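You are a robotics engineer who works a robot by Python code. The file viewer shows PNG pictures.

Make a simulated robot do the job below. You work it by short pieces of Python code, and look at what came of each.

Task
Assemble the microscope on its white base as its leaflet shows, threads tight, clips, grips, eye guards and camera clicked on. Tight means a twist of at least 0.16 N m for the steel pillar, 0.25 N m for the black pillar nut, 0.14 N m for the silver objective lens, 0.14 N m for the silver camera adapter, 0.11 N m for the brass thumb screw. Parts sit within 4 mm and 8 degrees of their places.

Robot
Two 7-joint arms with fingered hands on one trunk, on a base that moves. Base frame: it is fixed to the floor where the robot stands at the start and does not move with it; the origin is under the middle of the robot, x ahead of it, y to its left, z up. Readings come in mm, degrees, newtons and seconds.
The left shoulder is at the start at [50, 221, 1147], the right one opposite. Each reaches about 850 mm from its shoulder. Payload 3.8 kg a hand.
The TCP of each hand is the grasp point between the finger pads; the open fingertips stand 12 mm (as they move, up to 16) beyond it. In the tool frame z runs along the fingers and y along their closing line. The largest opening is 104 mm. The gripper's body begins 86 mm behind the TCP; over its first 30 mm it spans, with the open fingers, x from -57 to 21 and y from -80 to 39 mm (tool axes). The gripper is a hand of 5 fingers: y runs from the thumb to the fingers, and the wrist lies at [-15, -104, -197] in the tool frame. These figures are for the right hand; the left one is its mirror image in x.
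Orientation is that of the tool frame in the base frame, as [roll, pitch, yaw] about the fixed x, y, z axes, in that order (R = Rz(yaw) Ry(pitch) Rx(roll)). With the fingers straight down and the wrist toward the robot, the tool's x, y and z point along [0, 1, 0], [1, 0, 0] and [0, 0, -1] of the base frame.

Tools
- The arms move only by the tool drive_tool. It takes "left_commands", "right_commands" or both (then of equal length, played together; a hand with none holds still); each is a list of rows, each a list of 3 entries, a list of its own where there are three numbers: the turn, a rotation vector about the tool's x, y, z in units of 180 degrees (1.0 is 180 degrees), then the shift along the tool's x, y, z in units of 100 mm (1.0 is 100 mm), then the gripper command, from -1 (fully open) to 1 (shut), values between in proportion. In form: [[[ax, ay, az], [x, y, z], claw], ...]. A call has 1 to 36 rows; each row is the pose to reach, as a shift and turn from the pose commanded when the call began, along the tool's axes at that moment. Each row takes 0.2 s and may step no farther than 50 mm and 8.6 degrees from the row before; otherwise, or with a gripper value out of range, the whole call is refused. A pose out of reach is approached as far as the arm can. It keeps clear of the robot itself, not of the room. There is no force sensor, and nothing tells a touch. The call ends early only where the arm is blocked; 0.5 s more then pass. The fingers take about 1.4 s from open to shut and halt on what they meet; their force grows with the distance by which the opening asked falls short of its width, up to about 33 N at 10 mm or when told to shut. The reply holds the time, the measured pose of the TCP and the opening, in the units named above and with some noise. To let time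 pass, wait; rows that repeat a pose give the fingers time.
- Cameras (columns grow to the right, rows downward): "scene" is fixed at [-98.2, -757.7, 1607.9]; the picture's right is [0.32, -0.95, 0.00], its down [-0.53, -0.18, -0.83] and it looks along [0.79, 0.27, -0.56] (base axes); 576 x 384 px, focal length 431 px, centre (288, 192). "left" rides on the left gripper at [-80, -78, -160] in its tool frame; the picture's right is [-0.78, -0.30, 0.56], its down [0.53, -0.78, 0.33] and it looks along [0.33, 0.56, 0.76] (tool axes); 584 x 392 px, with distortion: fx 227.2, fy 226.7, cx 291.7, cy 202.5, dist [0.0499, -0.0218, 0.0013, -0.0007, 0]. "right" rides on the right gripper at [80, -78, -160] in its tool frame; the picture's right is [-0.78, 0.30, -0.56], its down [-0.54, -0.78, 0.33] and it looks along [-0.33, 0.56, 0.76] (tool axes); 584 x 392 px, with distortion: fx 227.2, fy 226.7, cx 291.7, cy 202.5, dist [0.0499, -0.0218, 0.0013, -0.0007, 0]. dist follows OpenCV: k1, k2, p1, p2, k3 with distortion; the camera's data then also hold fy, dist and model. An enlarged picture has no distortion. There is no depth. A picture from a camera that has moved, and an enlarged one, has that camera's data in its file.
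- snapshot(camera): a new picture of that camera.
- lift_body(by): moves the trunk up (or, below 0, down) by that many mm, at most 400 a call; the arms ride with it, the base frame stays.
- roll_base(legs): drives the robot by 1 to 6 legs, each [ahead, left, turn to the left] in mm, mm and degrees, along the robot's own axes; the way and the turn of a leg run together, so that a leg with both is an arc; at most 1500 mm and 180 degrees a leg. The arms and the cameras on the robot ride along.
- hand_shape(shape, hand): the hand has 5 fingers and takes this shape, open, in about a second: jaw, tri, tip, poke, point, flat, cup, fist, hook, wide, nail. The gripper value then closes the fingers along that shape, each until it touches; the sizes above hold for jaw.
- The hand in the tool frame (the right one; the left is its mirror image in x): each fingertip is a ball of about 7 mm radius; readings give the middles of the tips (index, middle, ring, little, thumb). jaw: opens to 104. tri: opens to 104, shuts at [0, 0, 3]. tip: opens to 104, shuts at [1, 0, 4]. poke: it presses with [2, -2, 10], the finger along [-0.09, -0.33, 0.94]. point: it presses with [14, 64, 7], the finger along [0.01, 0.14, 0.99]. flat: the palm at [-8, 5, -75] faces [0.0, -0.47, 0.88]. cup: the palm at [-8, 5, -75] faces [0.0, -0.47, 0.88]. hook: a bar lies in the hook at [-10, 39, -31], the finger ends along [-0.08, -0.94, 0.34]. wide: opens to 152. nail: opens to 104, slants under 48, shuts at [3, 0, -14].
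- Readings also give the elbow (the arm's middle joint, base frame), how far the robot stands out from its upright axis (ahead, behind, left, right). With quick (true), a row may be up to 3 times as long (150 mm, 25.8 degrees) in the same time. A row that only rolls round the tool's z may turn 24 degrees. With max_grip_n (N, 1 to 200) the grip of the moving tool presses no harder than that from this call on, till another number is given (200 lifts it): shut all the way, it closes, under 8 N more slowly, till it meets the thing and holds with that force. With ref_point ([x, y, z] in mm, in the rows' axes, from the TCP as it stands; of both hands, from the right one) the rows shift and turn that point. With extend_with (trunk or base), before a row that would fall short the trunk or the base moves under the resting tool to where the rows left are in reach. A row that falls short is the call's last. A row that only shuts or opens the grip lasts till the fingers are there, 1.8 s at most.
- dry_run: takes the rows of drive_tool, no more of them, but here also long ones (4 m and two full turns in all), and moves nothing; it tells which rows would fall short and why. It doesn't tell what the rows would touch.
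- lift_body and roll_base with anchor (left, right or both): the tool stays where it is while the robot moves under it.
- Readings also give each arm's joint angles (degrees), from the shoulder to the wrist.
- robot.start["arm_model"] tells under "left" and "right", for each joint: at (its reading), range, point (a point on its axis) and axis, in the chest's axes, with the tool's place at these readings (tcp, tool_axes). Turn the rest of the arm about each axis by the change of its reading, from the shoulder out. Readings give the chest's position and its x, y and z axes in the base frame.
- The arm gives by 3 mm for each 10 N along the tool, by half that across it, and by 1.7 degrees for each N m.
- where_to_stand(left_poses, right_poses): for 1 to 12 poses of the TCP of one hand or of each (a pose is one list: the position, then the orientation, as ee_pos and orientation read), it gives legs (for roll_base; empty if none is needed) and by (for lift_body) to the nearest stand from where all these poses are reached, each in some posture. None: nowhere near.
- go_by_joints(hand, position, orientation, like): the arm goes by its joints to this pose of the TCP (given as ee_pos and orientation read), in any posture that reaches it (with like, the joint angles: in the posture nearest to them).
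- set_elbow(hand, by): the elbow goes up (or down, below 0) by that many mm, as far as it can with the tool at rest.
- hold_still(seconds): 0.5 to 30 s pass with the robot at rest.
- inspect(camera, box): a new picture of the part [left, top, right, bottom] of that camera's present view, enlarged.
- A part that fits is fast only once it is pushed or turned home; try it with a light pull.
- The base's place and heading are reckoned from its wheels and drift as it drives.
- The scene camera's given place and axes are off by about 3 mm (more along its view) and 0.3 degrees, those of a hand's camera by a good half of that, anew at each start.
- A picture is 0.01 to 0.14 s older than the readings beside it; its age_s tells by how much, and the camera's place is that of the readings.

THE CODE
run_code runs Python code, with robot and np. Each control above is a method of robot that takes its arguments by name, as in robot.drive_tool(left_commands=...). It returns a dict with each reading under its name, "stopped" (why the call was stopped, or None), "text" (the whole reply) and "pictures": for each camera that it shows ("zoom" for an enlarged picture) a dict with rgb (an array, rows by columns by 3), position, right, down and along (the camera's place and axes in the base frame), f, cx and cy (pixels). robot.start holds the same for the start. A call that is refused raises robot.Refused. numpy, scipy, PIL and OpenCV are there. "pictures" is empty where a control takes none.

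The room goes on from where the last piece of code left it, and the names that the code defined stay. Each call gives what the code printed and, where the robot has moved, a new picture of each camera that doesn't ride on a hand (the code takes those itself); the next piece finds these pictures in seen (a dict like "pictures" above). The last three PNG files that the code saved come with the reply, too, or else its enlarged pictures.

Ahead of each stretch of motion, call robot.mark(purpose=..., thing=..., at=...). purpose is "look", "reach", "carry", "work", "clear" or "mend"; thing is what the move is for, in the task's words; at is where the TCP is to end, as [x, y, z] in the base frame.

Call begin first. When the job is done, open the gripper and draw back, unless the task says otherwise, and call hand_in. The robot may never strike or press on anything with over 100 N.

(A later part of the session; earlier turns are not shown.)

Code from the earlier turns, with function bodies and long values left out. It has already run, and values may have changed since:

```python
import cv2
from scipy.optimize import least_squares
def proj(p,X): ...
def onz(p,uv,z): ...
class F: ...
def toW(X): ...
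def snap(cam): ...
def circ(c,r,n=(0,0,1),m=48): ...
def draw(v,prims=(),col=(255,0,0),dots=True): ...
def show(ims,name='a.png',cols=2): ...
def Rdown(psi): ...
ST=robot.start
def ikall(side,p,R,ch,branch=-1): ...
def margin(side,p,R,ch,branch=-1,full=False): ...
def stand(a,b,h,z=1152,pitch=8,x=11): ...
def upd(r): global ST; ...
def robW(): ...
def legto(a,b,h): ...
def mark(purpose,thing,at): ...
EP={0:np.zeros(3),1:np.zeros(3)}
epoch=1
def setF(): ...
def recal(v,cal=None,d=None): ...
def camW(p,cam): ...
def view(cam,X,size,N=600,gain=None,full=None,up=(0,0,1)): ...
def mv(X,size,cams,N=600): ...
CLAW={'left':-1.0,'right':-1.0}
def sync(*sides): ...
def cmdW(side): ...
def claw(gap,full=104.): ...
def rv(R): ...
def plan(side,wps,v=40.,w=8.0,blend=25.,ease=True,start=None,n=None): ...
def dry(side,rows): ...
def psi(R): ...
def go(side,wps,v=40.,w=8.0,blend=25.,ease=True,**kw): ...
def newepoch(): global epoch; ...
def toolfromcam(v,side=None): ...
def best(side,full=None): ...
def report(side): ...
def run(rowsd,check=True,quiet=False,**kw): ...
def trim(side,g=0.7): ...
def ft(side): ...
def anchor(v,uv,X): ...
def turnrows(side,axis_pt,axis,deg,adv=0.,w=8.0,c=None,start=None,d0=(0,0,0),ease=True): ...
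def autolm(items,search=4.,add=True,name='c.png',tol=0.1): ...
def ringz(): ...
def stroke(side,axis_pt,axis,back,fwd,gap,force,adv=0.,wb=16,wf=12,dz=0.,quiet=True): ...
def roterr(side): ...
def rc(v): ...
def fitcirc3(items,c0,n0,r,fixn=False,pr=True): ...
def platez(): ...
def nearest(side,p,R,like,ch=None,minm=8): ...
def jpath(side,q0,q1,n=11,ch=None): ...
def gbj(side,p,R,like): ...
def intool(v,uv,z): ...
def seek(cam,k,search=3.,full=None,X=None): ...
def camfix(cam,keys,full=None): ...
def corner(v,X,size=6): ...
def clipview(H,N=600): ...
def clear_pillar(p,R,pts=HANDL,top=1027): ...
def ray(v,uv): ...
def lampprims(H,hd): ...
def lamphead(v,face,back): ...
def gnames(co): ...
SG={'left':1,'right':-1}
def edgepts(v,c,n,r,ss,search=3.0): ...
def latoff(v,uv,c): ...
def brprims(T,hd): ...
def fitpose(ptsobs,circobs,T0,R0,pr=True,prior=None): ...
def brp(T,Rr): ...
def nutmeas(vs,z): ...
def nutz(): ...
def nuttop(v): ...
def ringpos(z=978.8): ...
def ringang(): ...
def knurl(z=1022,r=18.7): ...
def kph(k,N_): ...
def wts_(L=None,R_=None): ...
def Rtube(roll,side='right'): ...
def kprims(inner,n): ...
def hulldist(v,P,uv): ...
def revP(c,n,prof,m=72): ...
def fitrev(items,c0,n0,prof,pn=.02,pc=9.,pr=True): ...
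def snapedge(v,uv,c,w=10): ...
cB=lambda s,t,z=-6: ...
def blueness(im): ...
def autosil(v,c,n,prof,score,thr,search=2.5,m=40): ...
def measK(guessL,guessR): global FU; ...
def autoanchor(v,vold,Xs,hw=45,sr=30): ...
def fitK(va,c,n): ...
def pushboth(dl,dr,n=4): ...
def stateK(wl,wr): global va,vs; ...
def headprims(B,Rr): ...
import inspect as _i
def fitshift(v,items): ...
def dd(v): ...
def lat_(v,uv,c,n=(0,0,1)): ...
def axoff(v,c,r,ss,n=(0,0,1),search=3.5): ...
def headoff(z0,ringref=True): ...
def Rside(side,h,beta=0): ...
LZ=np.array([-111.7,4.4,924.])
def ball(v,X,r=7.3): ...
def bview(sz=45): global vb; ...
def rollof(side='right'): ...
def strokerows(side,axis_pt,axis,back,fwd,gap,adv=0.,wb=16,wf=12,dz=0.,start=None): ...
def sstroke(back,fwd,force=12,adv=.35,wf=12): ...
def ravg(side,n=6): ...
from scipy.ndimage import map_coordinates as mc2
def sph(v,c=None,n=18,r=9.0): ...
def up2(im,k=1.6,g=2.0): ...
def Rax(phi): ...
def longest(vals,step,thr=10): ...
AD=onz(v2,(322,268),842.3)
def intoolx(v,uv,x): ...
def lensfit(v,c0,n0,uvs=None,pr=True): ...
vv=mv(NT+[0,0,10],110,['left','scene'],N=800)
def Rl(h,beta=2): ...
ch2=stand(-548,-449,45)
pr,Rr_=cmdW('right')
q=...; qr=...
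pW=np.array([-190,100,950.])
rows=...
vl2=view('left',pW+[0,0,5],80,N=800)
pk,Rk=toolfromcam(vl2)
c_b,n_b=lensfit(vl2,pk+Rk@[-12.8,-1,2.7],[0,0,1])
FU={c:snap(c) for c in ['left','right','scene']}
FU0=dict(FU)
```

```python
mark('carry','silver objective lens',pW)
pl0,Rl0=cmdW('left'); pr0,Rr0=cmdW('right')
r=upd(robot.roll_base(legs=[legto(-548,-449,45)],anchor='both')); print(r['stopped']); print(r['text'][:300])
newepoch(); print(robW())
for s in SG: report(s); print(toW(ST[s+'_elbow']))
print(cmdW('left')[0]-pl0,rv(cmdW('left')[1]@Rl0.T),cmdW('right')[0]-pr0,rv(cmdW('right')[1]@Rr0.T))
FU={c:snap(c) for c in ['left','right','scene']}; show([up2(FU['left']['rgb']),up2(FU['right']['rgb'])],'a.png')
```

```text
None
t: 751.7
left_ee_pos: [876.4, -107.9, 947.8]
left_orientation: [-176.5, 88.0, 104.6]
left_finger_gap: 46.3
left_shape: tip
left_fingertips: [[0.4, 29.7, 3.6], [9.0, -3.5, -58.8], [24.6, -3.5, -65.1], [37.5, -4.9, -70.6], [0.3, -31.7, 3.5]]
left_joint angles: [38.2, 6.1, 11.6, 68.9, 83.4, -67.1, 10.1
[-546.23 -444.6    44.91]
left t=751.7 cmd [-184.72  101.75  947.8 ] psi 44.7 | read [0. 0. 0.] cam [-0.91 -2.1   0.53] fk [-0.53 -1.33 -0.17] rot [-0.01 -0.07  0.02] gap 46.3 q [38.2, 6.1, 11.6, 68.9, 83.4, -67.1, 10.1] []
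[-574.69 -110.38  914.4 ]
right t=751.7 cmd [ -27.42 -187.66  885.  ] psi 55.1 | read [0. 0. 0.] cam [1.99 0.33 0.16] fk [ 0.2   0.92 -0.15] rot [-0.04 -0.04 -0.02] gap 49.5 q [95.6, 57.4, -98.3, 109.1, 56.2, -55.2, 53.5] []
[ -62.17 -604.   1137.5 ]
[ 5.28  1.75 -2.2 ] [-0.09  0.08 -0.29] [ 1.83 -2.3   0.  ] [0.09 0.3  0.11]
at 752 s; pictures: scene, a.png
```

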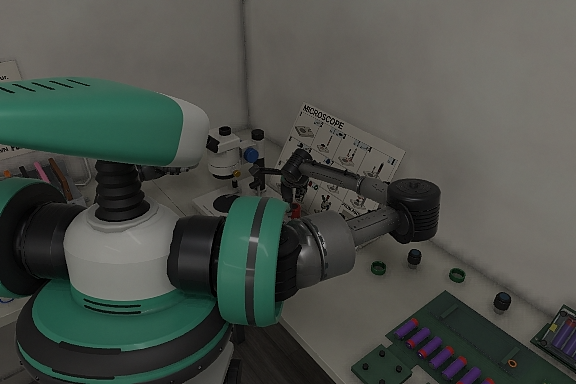

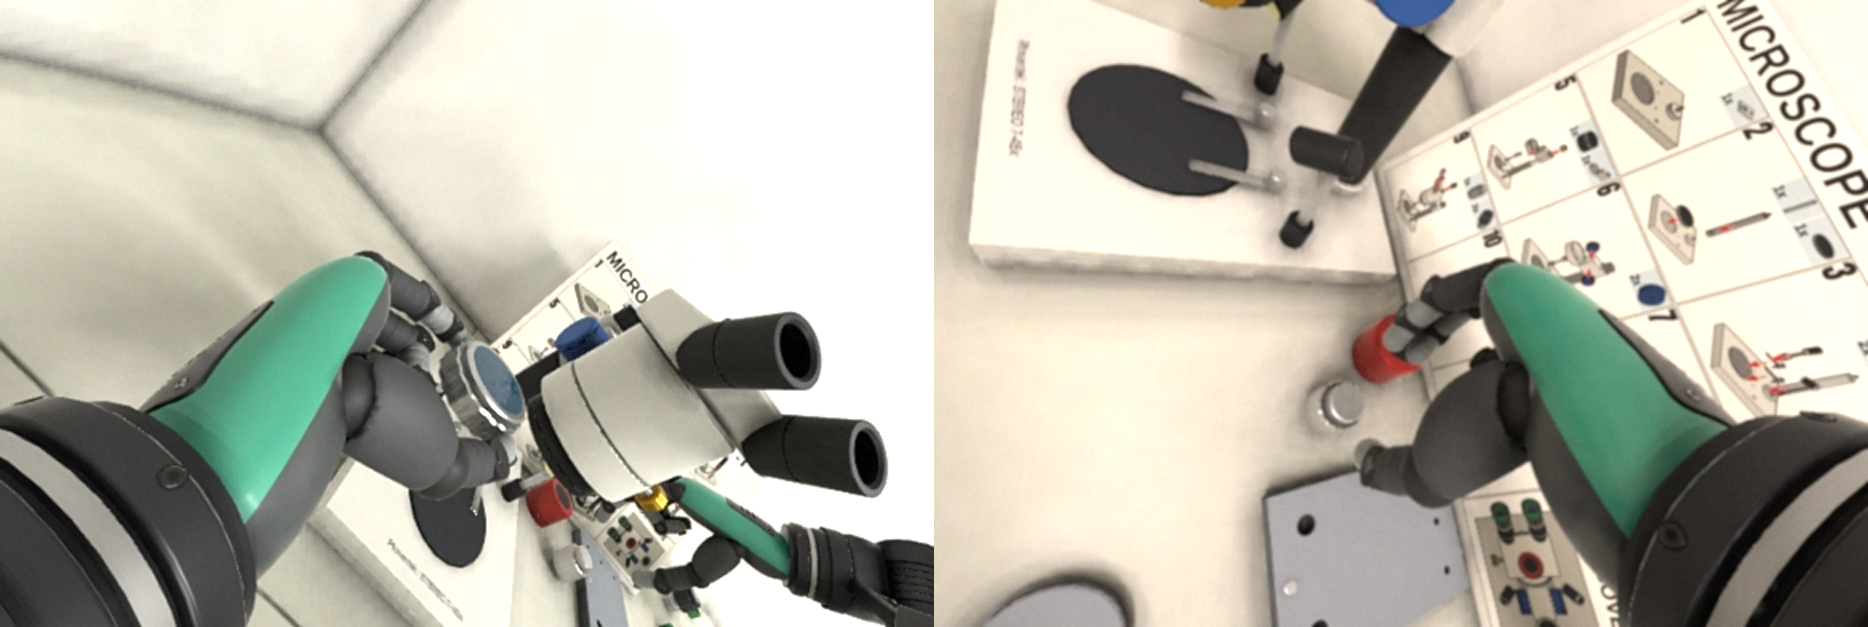

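```python
def gray(p): g=cv2.cvtColor(p['rgb'],cv2.COLOR_RGB2GRAY).astype(np.float32); g=(g-cv2.GaussianBlur(g,(0,0),6)); return np.clip(128+g*40/g.std(),0,255).astype(np.uint8)
def flow(a,b,pp):
    p0=np.float32(pp).reshape(-1,1,2)-.5; p1,st,er=cv2.calcOpticalFlowPyrLK(gray(a),gray(b),p0,None,winSize=(15,15),maxLevel=2); return p1[:,0]+.5
pr_=np.array([(1312,530),(1298,594),(1441,526),(1452,576),(1028,100),(985,250),(1285,186),(1203,173),(1302,238),(1345,412)],float); pr_[:,0]-=934; pr_/=1.6; zr=[816,816,816,816,825.1,825.1,841,832,838,842]
Xr=[onz(FU0['right'],u,z) for u,z in zip(pr_,zr)]; qr_=flow(FU0['right'],FU['right'],pr_)
Xl=[np.array([-175,36.5,1076]),np.array([-175,-25.5,1076])]; pl_=np.array([(790,349),(860,453)])/1.6
Xl=[ray(FU0['left'],u)[0]+ray(FU0['left'],u)[1]*np.linalg.norm(X-FU0['left']['position']) for u,X in zip(pl_,Xl)]
pl2=np.array([(420,555),(516,490),(552,500),(330,135)])/1.6; Xl+=[onz(FU0['left'],u,z) for u,z in zip(pl2,[825.1,835,830,801.5])]; pl_=np.r_[pl_,pl2]; ql_=flow(FU0['left'],FU['left'],pl_)
print(np.round(qr_-pr_,1).tolist(),np.round(ql_-pl_,1).tolist())
E_old=EP[epoch].copy()
def rres(x,which=('right','left')):
    out=[]
    for c,X,q in(('right',Xr,qr_),('left',Xl,ql_)):
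        if c not in which: continue
        v=recal(FU[c],d=E_old+x)
        for Xi,u in zip(X,q): out+=list(anchor(v,u,Xi)*250/max(250,np.linalg.norm(Xi-v['position'])))
    return np.array(out)
for w in(('right',),('left',),('right','left')):
    s=least_squares(lambda x:np.r_[rres(x,w),x[2]*3],np.zeros(3),loss='soft_l1',f_scale=.6,diff_step=None,x_scale=[1,1,.1]); print(w,s.x,np.abs(s.fun).mean())
```

```text
[[-4.1, -3.3], [-4.3, -3.4], [-2.9, -2.6], [-2.8, -3.0], [-6.6, -4.3], [-7.5, -4.2], [-4.2, -3.6], [-5.1, -4.0], [-4.2, -3.4], [-4.5, -3.9]] [[3.4, 1.1], [4.1, 2.9], [-3.3, 4.4], [-1.9, 0.8], [-1.2, 0.6], [-5.4, -3.5]]
('right',) [ 3.42 -1.51 -0.23] 0.21873707870549977
('left',) [ 3.41 -0.99 -0.46] 0.2545774433475221
('right', 'left') [ 3.58 -1.28 -0.36] 0.254503635674865
at 752 s; pictures: none, as the robot has not moved
```

```python
EP[epoch]=E_old+np.array([3.55,-1.25,-.35]); setF(); print(robW(),cmdW('left')[0],cmdW('right')[0]); print(trim('left'),trim('right'))
HA=np.array([-111.8,5.7,935.3])   # head's bottom centre
oL=np.array([-12.9,-1.0,2.7])
def lenspose(h,ztop,c=None):
    R=Rl(h,2); c=HA if c is None else c; return np.array([c[0],c[1],ztop])-R@oL,R
p1,R1=lenspose(-42,926)
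rows=plan('left',[([-175,75,912],Rl(-43),None),(p1+[-12,10,-3],R1,None),(p1,R1,None)],v=[20,22,8],blend=20)
print(p1,len(rows),dry('left',rows).split('\n')[0])
for hh in(20,30,40):
    rs_=rows+turnrows('left',HA,[0,0,1],hh+42,w=8,start=rows[-1]); rs_+=turnrows('left',HA,[0,0,1],-(hh+42),w=8,start=rs_[-1]); print(hh,len(rs_),dry('left',rs_).split('\n')[0])
```

```text
[-544.76 -443.14   44.56] [-179.92  100.99  947.8 ] [ -24.39 -189.38  885.  ]
[-0.34 -0.8   0.09] [0.51 0.29 0.  ]
[-113.47    8.55  913.2 ] 10 every row is in reach
20 30 every row is in reach
30 32 every row is in reach
40 34 every row is in reach
at 752 s; pictures: scene
```

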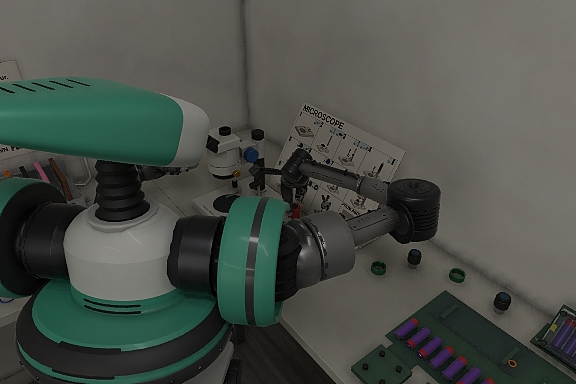

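```python
p1,R1=lenspose(-50,926)
mark('carry','silver objective lens',p1+[0,0,11])
rows=plan('left',[([-172,82,911],Rl(-48),None),(p1+[-11,12,-3],R1,None),(p1,R1,None)],v=[18,22,8],blend=18)
run({'left':rows}); print(toW(ST['left_elbow']),ft('left')[[0,1,2,9,10,11]])
def lview(zt,sz=110):
    global vv
    FU.update({c:snap(c) for c in ['left','right','scene']})
    vv=mv(HA+[0,0,-8],sz,['left','scene','right'],N=900)
    pr_=[circ(HA,37.5,[0,0,1]),circ([HA[0],HA[1],zt-4.5],27,[0,0,1]),circ([HA[0],HA[1],zt-17],27,[0,0,1])]
    show([draw(v,pr_) for v in vv[:2]],'a.png'); show([draw(vv[2],pr_)],'b.png')
lview(926)
```

```text
left t=754.5 cmd [-113.06    8.75  913.2 ] psi 40.0 | read [0.41 0.98 2.4 ] cam [-0.44 -1.12  1.34] fk [ 0.2  -0.79  1.44] rot [-0.17 -0.01  0.08] gap 46.3 q [37.2, 13.3, -17.6, 68.3, 104.3, -46.9, 5.3] [' [40.0, -100.0]']
[-586.99  -97.96  913.8 ] [  0.4  29.7   3.6   0.3 -31.7   3.5]
at 755 s; pictures: scene, a.png, b.png
```

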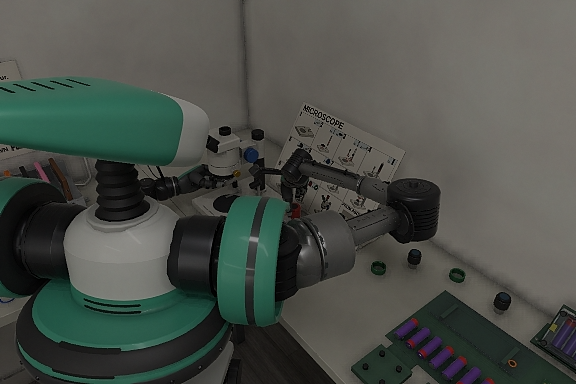

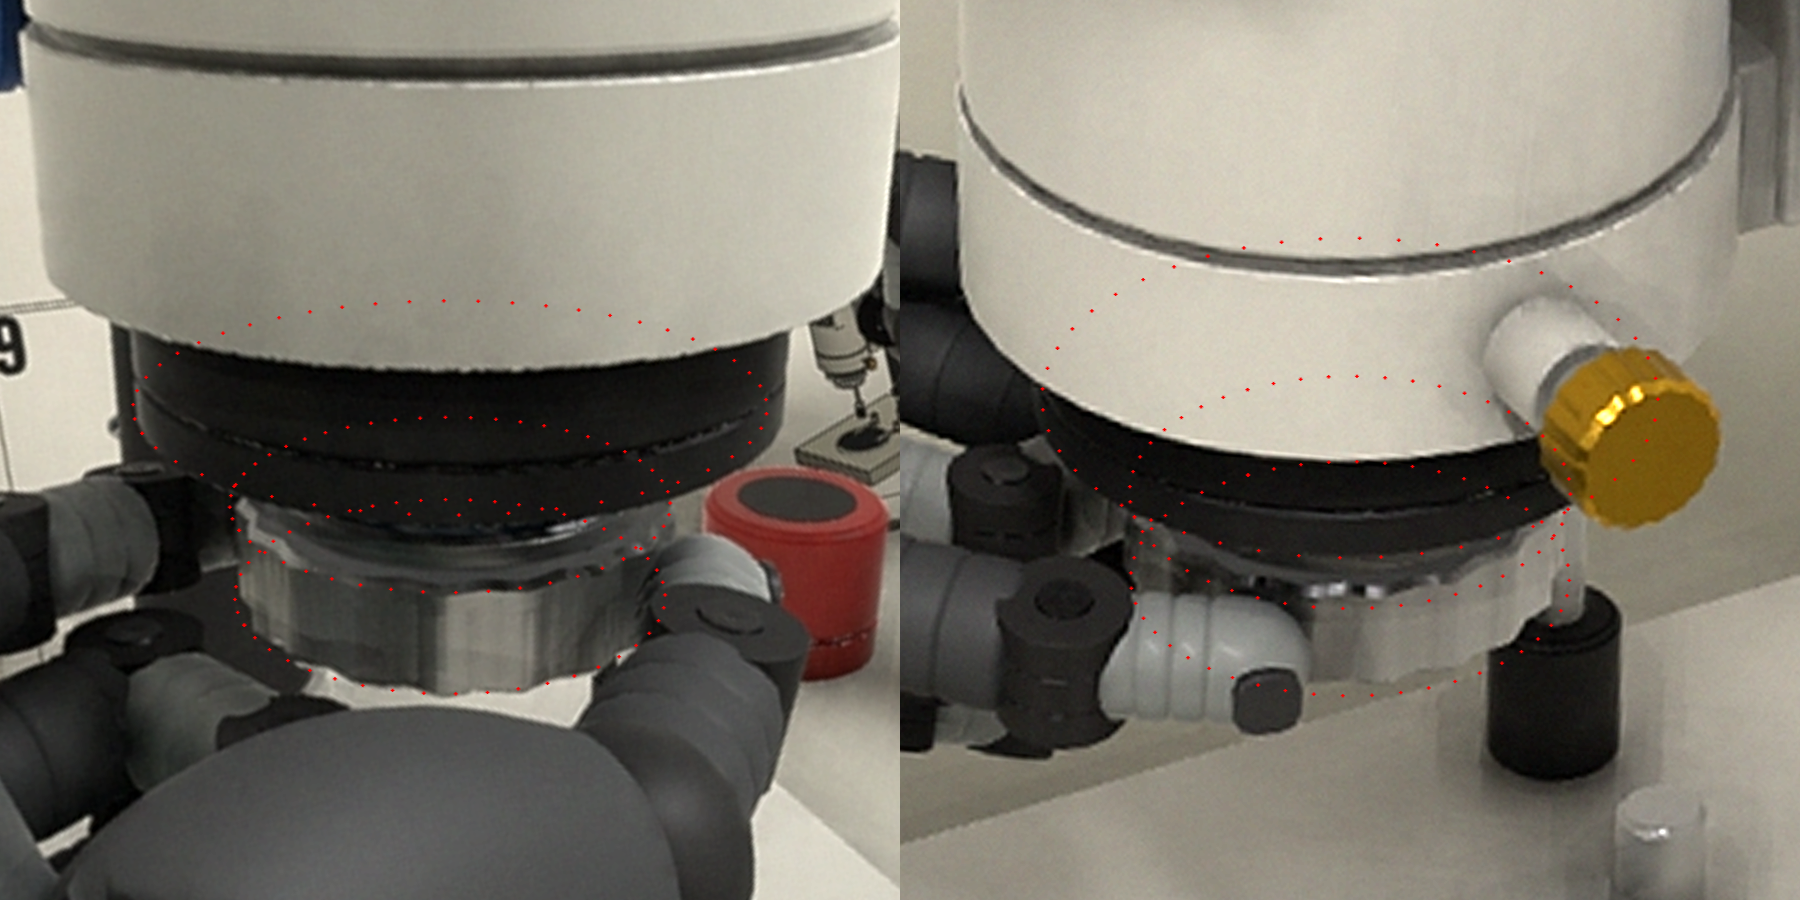

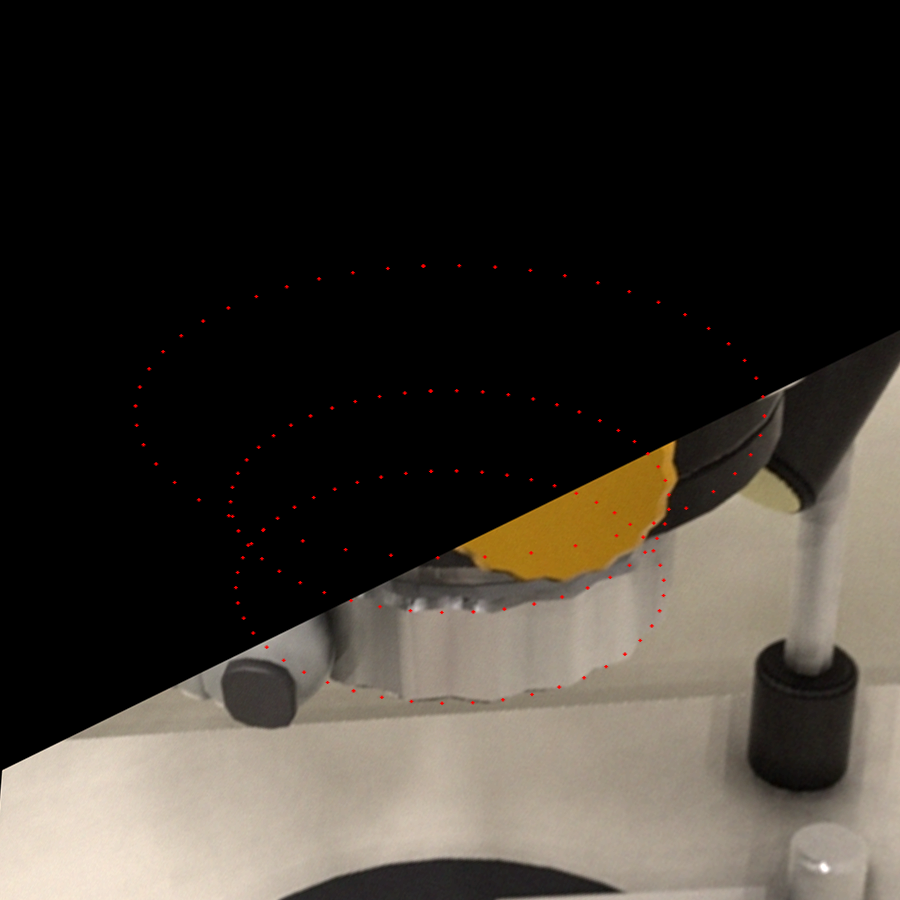

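```python
mark('work','silver objective lens',p1+[0,0,12])
p0,R0_=cmdW('left')
go('left',[(p0+[.2,-.4,11.3],None,None)],v=3); print(ft('left')[[0,1,2,9,10,11]])
lview(938.3)
```

```text
left t=756.0 cmd [-112.86    8.35  924.5 ] psi 40.0 | read [0.59 0.07 1.1 ] cam [-0.28 -0.54  0.11] fk [-0.59 -0.13 -0.17] rot [-0.13  0.15  0.16] gap 45.7 q [37.2, 14.1, -17.9, 70.3, 103.4, -46.4, 7.8] [' [50.0, -100.0]']
[  0.8  30.7   4.2   1.3 -32.1   2.7]
at 756 s; pictures: scene, a.png, b.png
```

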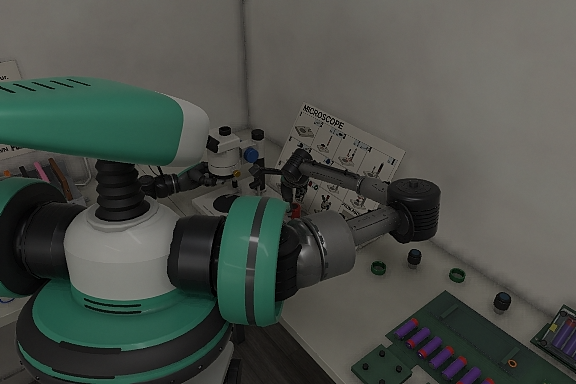

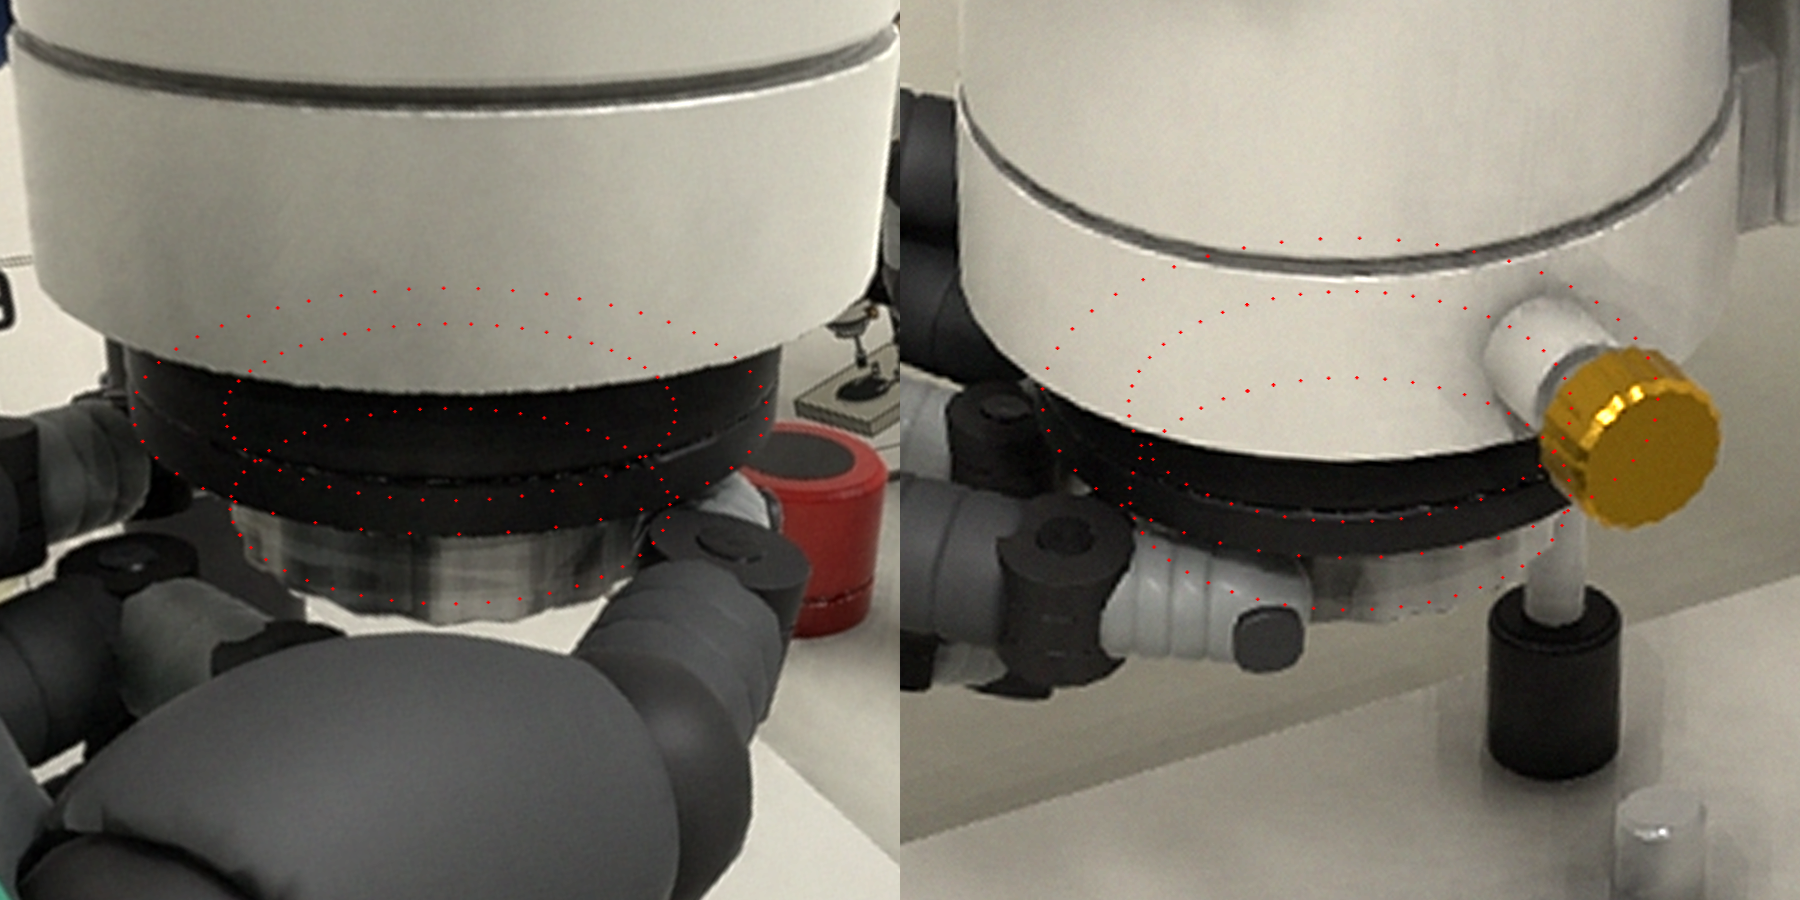

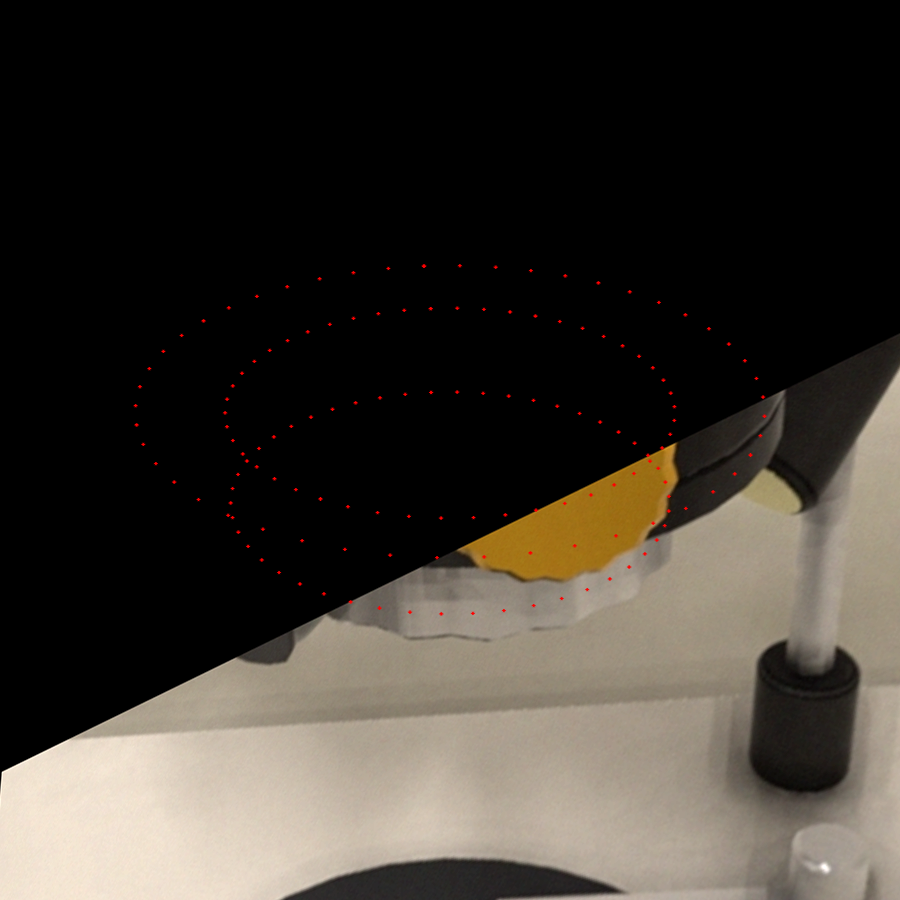

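```python
def lensz(show_=False):
    """height of the lens's lower front edge in the scene view, as lens top z"""
    v=view('scene',HA+[0,0,-10],70,N=700,gain=2.2); g=cv2.GaussianBlur(v['rgb'].astype(float).mean(2),(0,0),1.5); return v
p0,R0_=cmdW('left'); axL=p0+R0_@oL; print(axL)
rows=turnrows('left',axL,[0,0,1],85,adv=.4,w=6.5)
run({'left':rows}); print(ft('left')[[0,1,2,9,10,11]],toW(ST['left_elbow']))
lview(936)
```

```text
[-111.6    5.3  937.3]
left t=760.0 cmd [-114.75    4.31  924.9 ] psi 125.0 | read [ 0.73 -0.14  0.5 ] cam [-1.   -0.91 -0.84] fk [ 0.25 -0.36  0.92] rot [ 0.14  0.2  -0.05] gap 45.6 q [46.5, 7.6, -66.8, 81.9, 129.4, 89.5, -3.6] [' [220.0, -80.0]']
[  1.1  30.6   3.9   1.3 -32.1   2.7] [-536.75 -112.01  929.9 ]
at 760 s; pictures: scene, a.png, b.png
```

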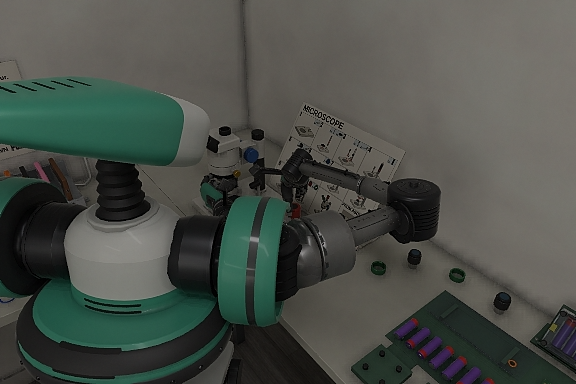

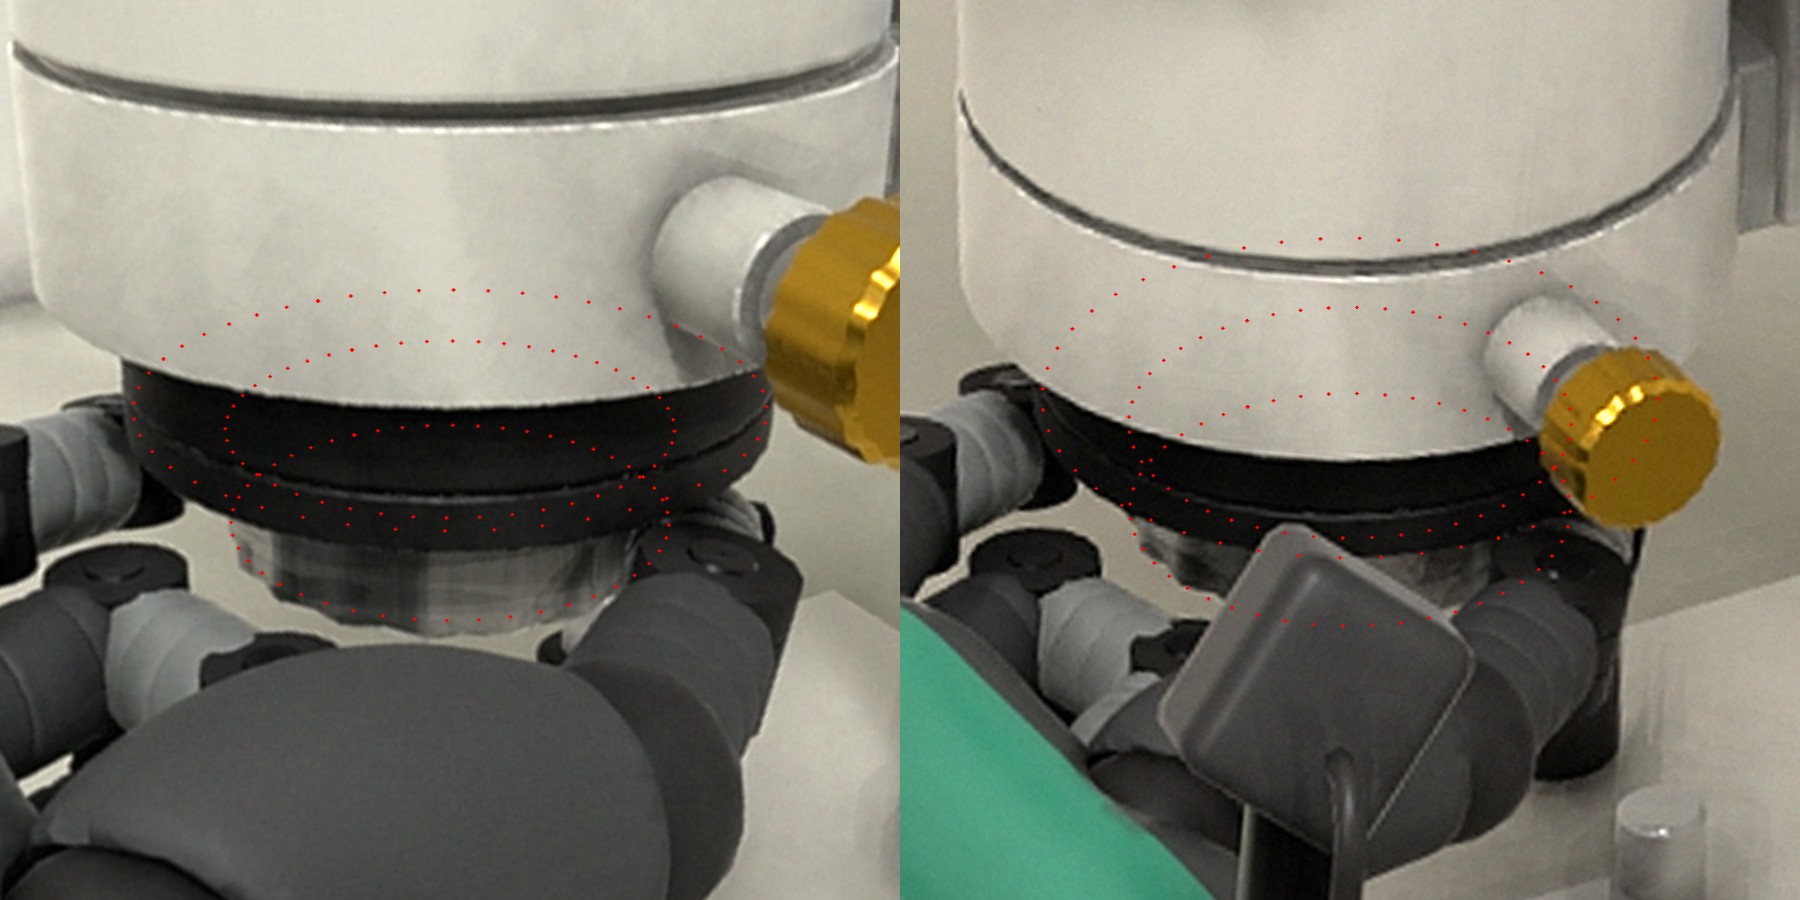

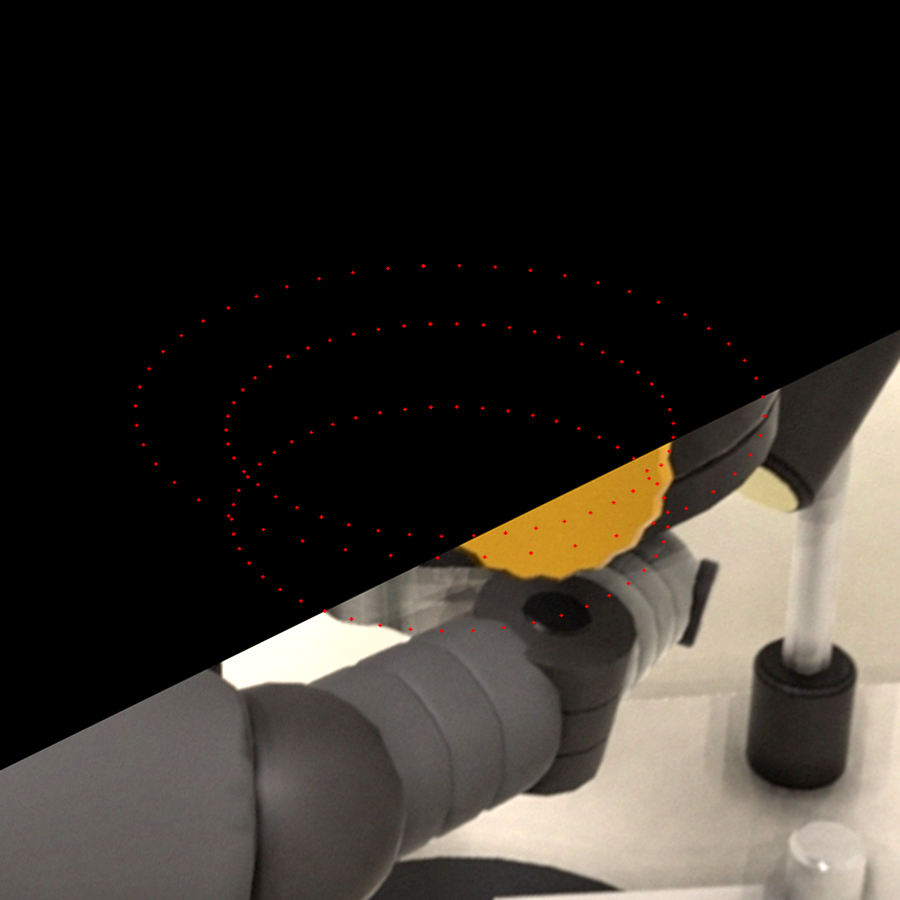

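```python
def lgap(v=None):
    """distance (mm) from the head's lower front edge to the lens's lower front edge, left camera"""
    v=v or view('left',HA+[0,0,-8],80,N=800); g=cv2.GaussianBlur(v['rgb'].astype(float).mean(2),(0,0),1.5); o=v['position']; d=o-HA; d[2]=0; d/=np.linalg.norm(d); az=np.arctan2(d[1],d[0])
    def scanz(r,zs,sg,angs):
        out=[]
        for z in zs:
            P=np.array([[HA[0]+r*np.cos(az+t),HA[1]+r*np.sin(az+t),z] for t in np.radians(angs)]); u=proj(v,P)-.5; out.append(mc2(g,[u[:,1],u[:,0]],order=1))
        G=np.abs(np.gradient(np.log(np.array(out)+15),axis=0)); return zs[np.argmax(G.mean(1))]
    zh=scanz(37.5,np.arange(931,938,.05),1,np.arange(-25,26,2.)); zl=scanz(26.6,np.arange(zh-19,zh-10.5,.05),1,np.arange(-30,31,2.))
    return round(zh-zl,2),round(zh,2),v
g0=lgap(); print(g0[:2])
p0,R0_=cmdW('left')
go('left',[(p0+[0,0,-4],None,None)],v=2); print(ft('left')[[0,1,2,9,10,11]]); g1=lgap(); print(g1[:2]); show([g0[2],g1[2]],'a.png')
```

```text
(np.float64(16.05), np.float64(933.0))
left t=760.8 cmd [-114.75    4.31  920.9 ] psi 125.0 | read [0.26 0.39 3.1 ] cam [-1.38 -0.35  2.66] fk [ 1.31 -0.75  2.34] rot [ 0.26  0.02 -0.13] gap 45.7 q [46.3, 7.6, -66.9, 81.7, 129.2, 89.3, -3.3] [' [220.0, -80.0]']
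[  0.1  30.5   3.7  -0.7 -31.7   2.7]
(np.float64(16.05), np.float64(933.95))
at 761 s; pictures: scene, a.png
```

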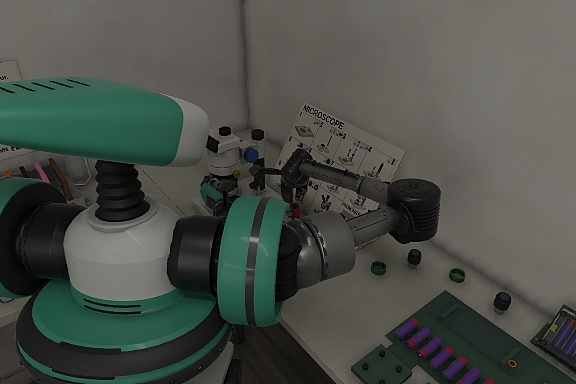

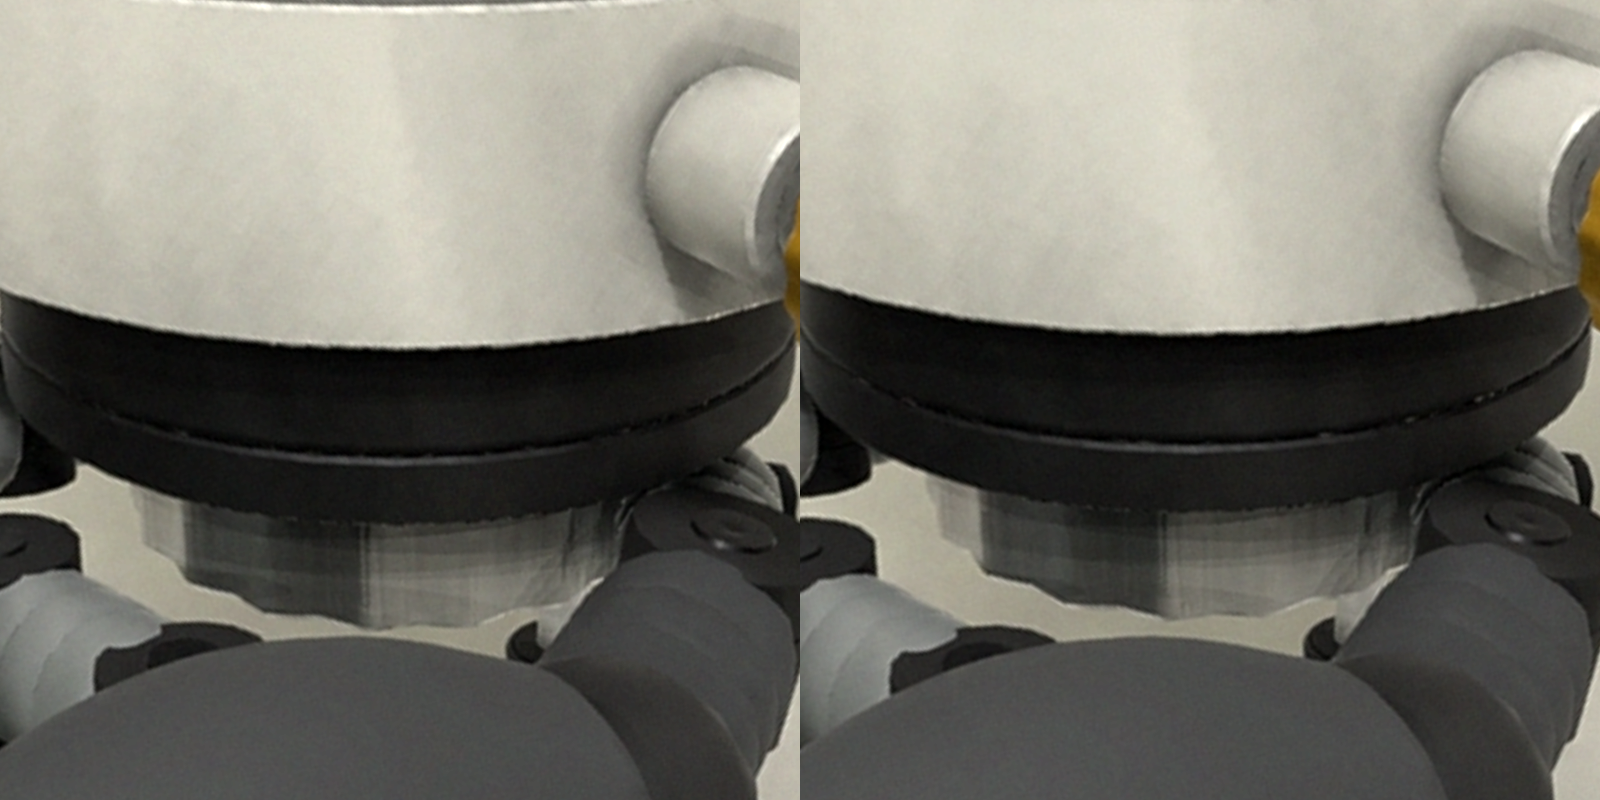

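```python
p1,_=cmdW('left')
go('left',[(p1+[0,0,-2.5],None,None)],v=2); print(ft('left')[[0,1,2,9,10,11]]); g2=lgap(); print(g2[:2]); show([g1[2],g2[2]],'a.png')
```

```text
left t=761.8 cmd [-114.75    4.31  918.4 ] psi 125.0 | read [ 0.14 -0.53  5.4 ] cam [0.12 0.25 4.45] fk [-0.28 -0.74  4.71] rot [ 0.41 -0.13 -0.1 ] gap 45.6 q [46.2, 7.4, -66.9, 81.1, 128.9, 89.1, -2.8] [' [220.0, -80.0]']
[  0.1  30.5   3.7  -0.8 -32.5   3.3]
(np.float64(15.7), np.float64(935.0))
at 762 s; pictures: scene, a.png
```

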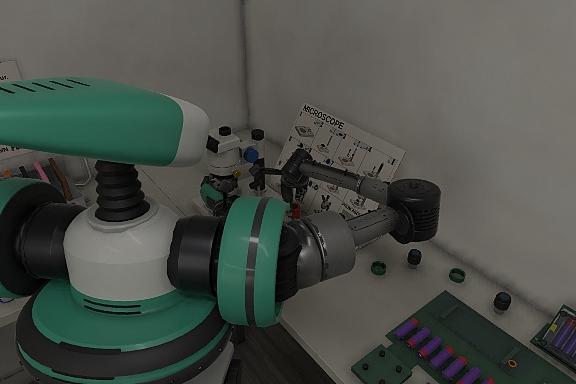

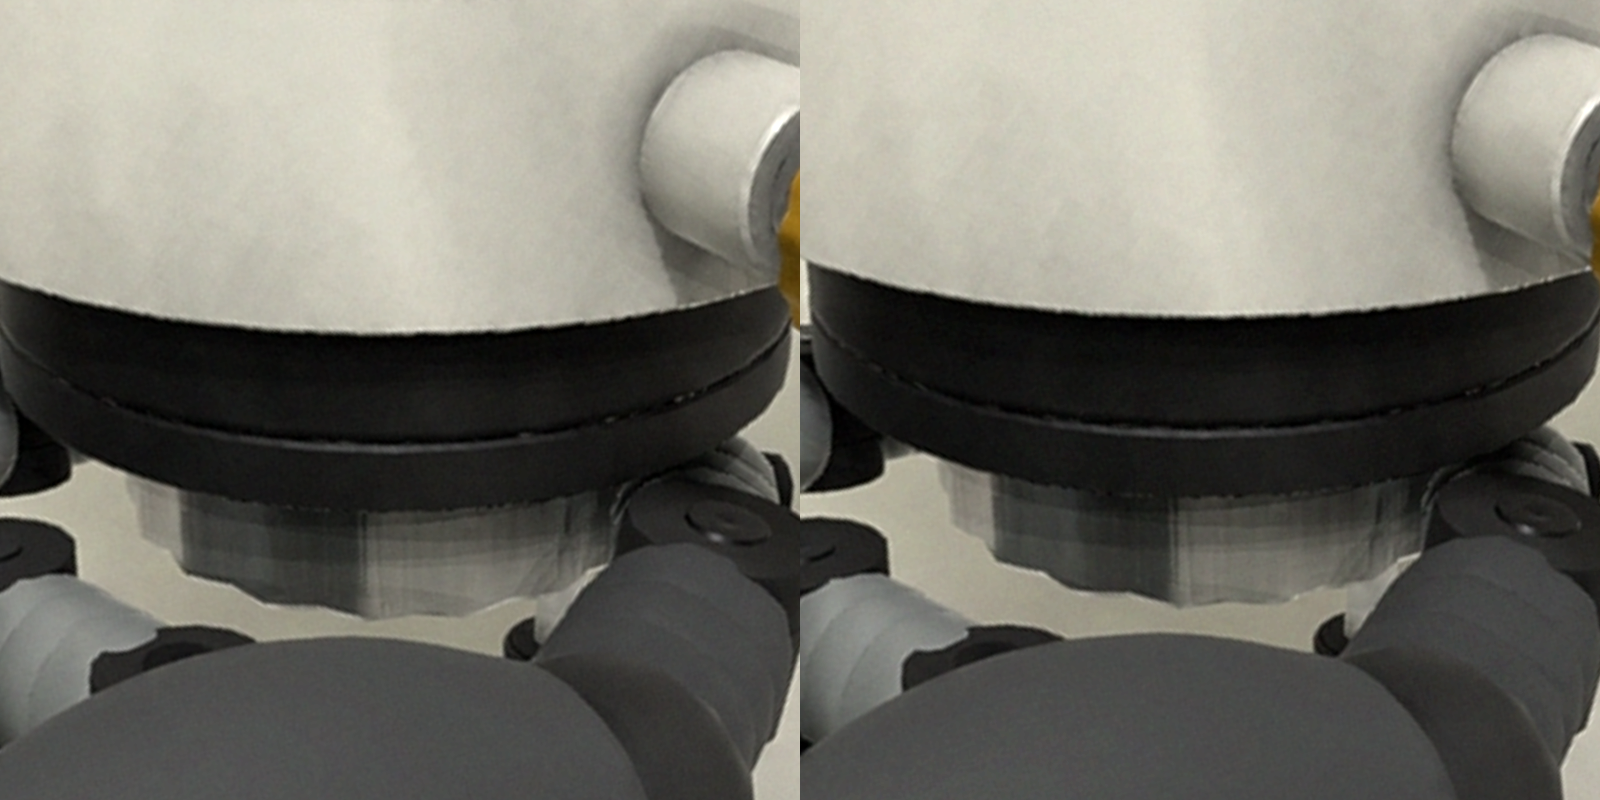

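```python
def hofL(): return psi(cmdW('left')[1])-90
axc=np.array([-111.6,5.4]); oS=np.array([0,-1.0,4.3])
def lpose(h,z):
    R=Rl(h,2); p=np.r_[axc,0]-R@oS; p[2]=z; return p,R
def lrows(h0,h1,z0,z1,c,w=8.5,start=None):
    T=abs(h1-h0)/w; e=min(1.5,T); N=int(np.ceil(T+e-1e-6)); rows=[]
    for k in range(1,N+1):
        tau=k/N*(T+e); x=tau*tau/(2*e) if tau<e else T-(T+e-tau)**2/(2*e) if tau>T else tau-e/2; u=x/T
        rows.append((*lpose(h0+(h1-h0)*u,z0+(z1-z0)*u),c))
    return rows
def lstroke(z,h0=-55,h1=45,force=12,extra=None,wf=8.0):
    p,R=cmdW('left'); h=hofL()
    rows=[(p,R,claw(63))]+lrows(h,h0,p[2],z,claw(63)); rows.append((rows[-1][0],rows[-1][1],1.0)); rows+=lrows(h0,h1,z,z+.3,1.0,w=wf)
    d={'left':rows}; d.update(extra or {})
    run(d,max_grip_n=force,quiet=True); g=lgap()
    print('t',ST['t'],'gap',g[:2],'tips',ft('left')[[0,1,2,9,10,11]],'err',roterr('left').mean(0).round(2),(best('left')[0]-cmdW('left')[0]).round(1),'q',np.round(ST['left_joint angles'])); return g
p1,R1=cmdW('left'); run({'left':[(p1+[0,0,4.6],R1,1.0)]},quiet=True)
pr,Rr_=cmdW('right'); rR=plan('right',[([AD[0],AD[1],885],Rdown(95),None)],w=6)
g=lstroke(923.6,extra={'right':[(pr,Rr_,CLAW['right'])]+rR}); show([g[2],view('scene',HA+[0,-30,20],330,N=800)],'a.png')
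```

```text
t 771.5 gap (np.float64(15.65), np.float64(934.4)) tips [ -0.9  29.4   3.5  -0.2 -32.7   2.6] err [ 0.43 -0.    0.16] [-1.3 -0.5  0.8] q [ 47.  -1. -64.  71. 125.  97.  -2.]
at 771 s; pictures: scene, a.png
```

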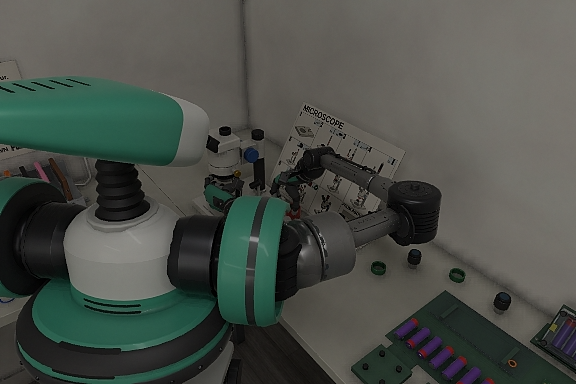

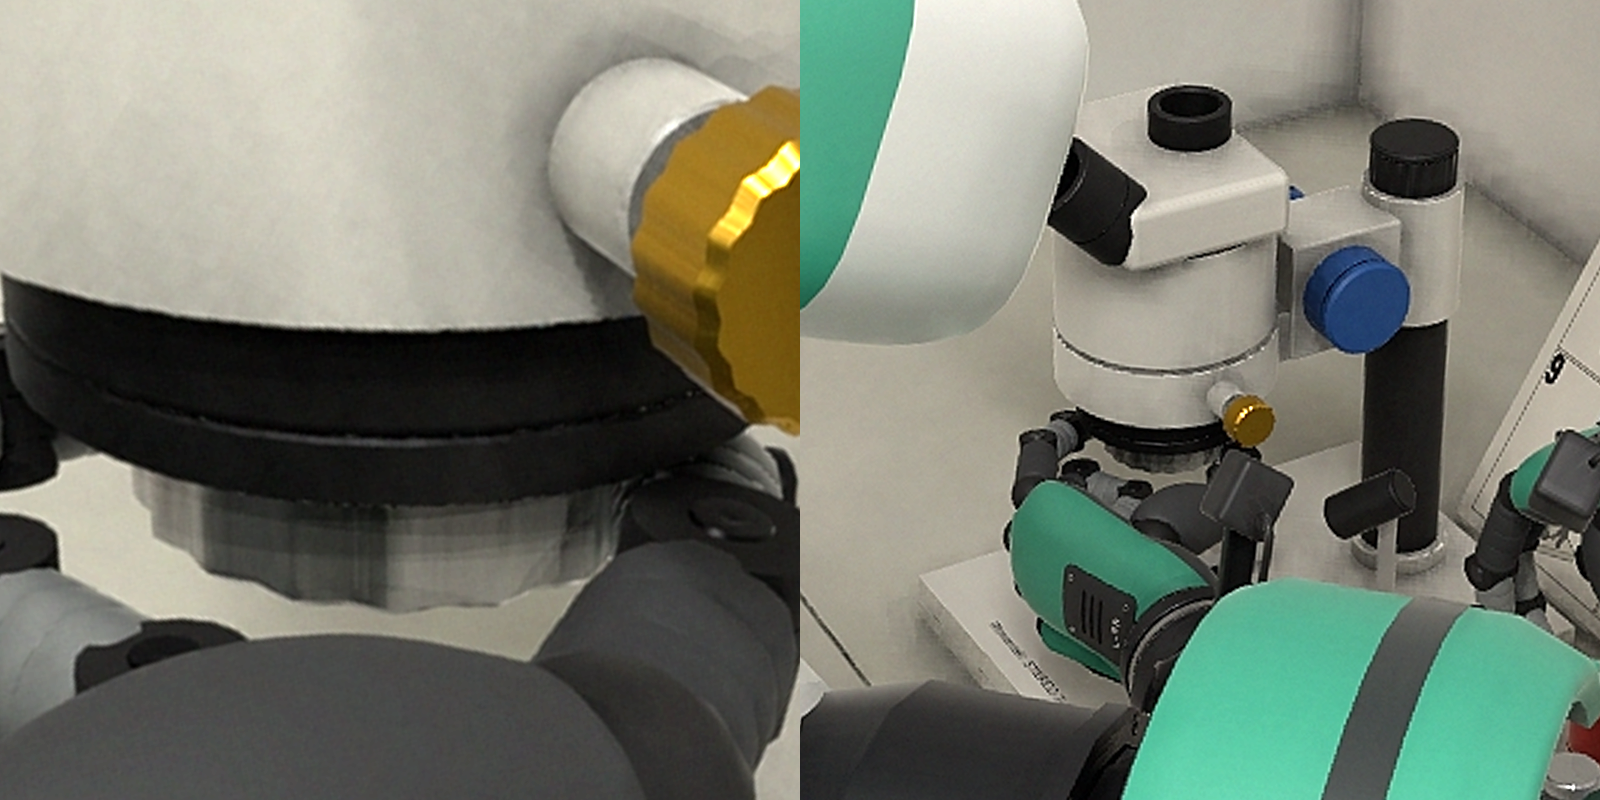

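```python
gs=[]
for z in(923.8,924.0,924.2):
    g=lstroke(z); gs.append(g)
    if roterr('left').mean(0)[2]<-.25: break
show([cv2.resize(g[2]['rgb'],(600,600)) for g in gs],'a.png',cols=3)
```

```text
t 780.0 gap (np.float64(15.1), np.float64(933.75)) tips [ -0.9  29.4   3.5   0.3 -34.    2.7] err [-0.04  0.22 -0.11] [-0.8 -1.5  0.9] q [ 51.   1. -70.  72. 132. 100.  -0.]
t 789.1 gap (np.float64(15.25), np.float64(933.0)) tips [ -0.7  27.9   3.8  -0.6 -33.7   3.4] err [-0.12  0.45  0.14] [-3.1 -2.9  0.3] q [ 54.   2. -74.  72. 137. 102.   1.]
t 797.5 gap (np.float64(14.4), np.float64(933.6)) tips [ -0.3  29.7   4.4   0.1 -32.8   3.5] err [ 0.1   0.06 -0.07] [-1.1 -3.1  1.2] q [ 51.   1. -70.  72. 132. 100.  -0.]
at 798 s; pictures: scene, a.png
```

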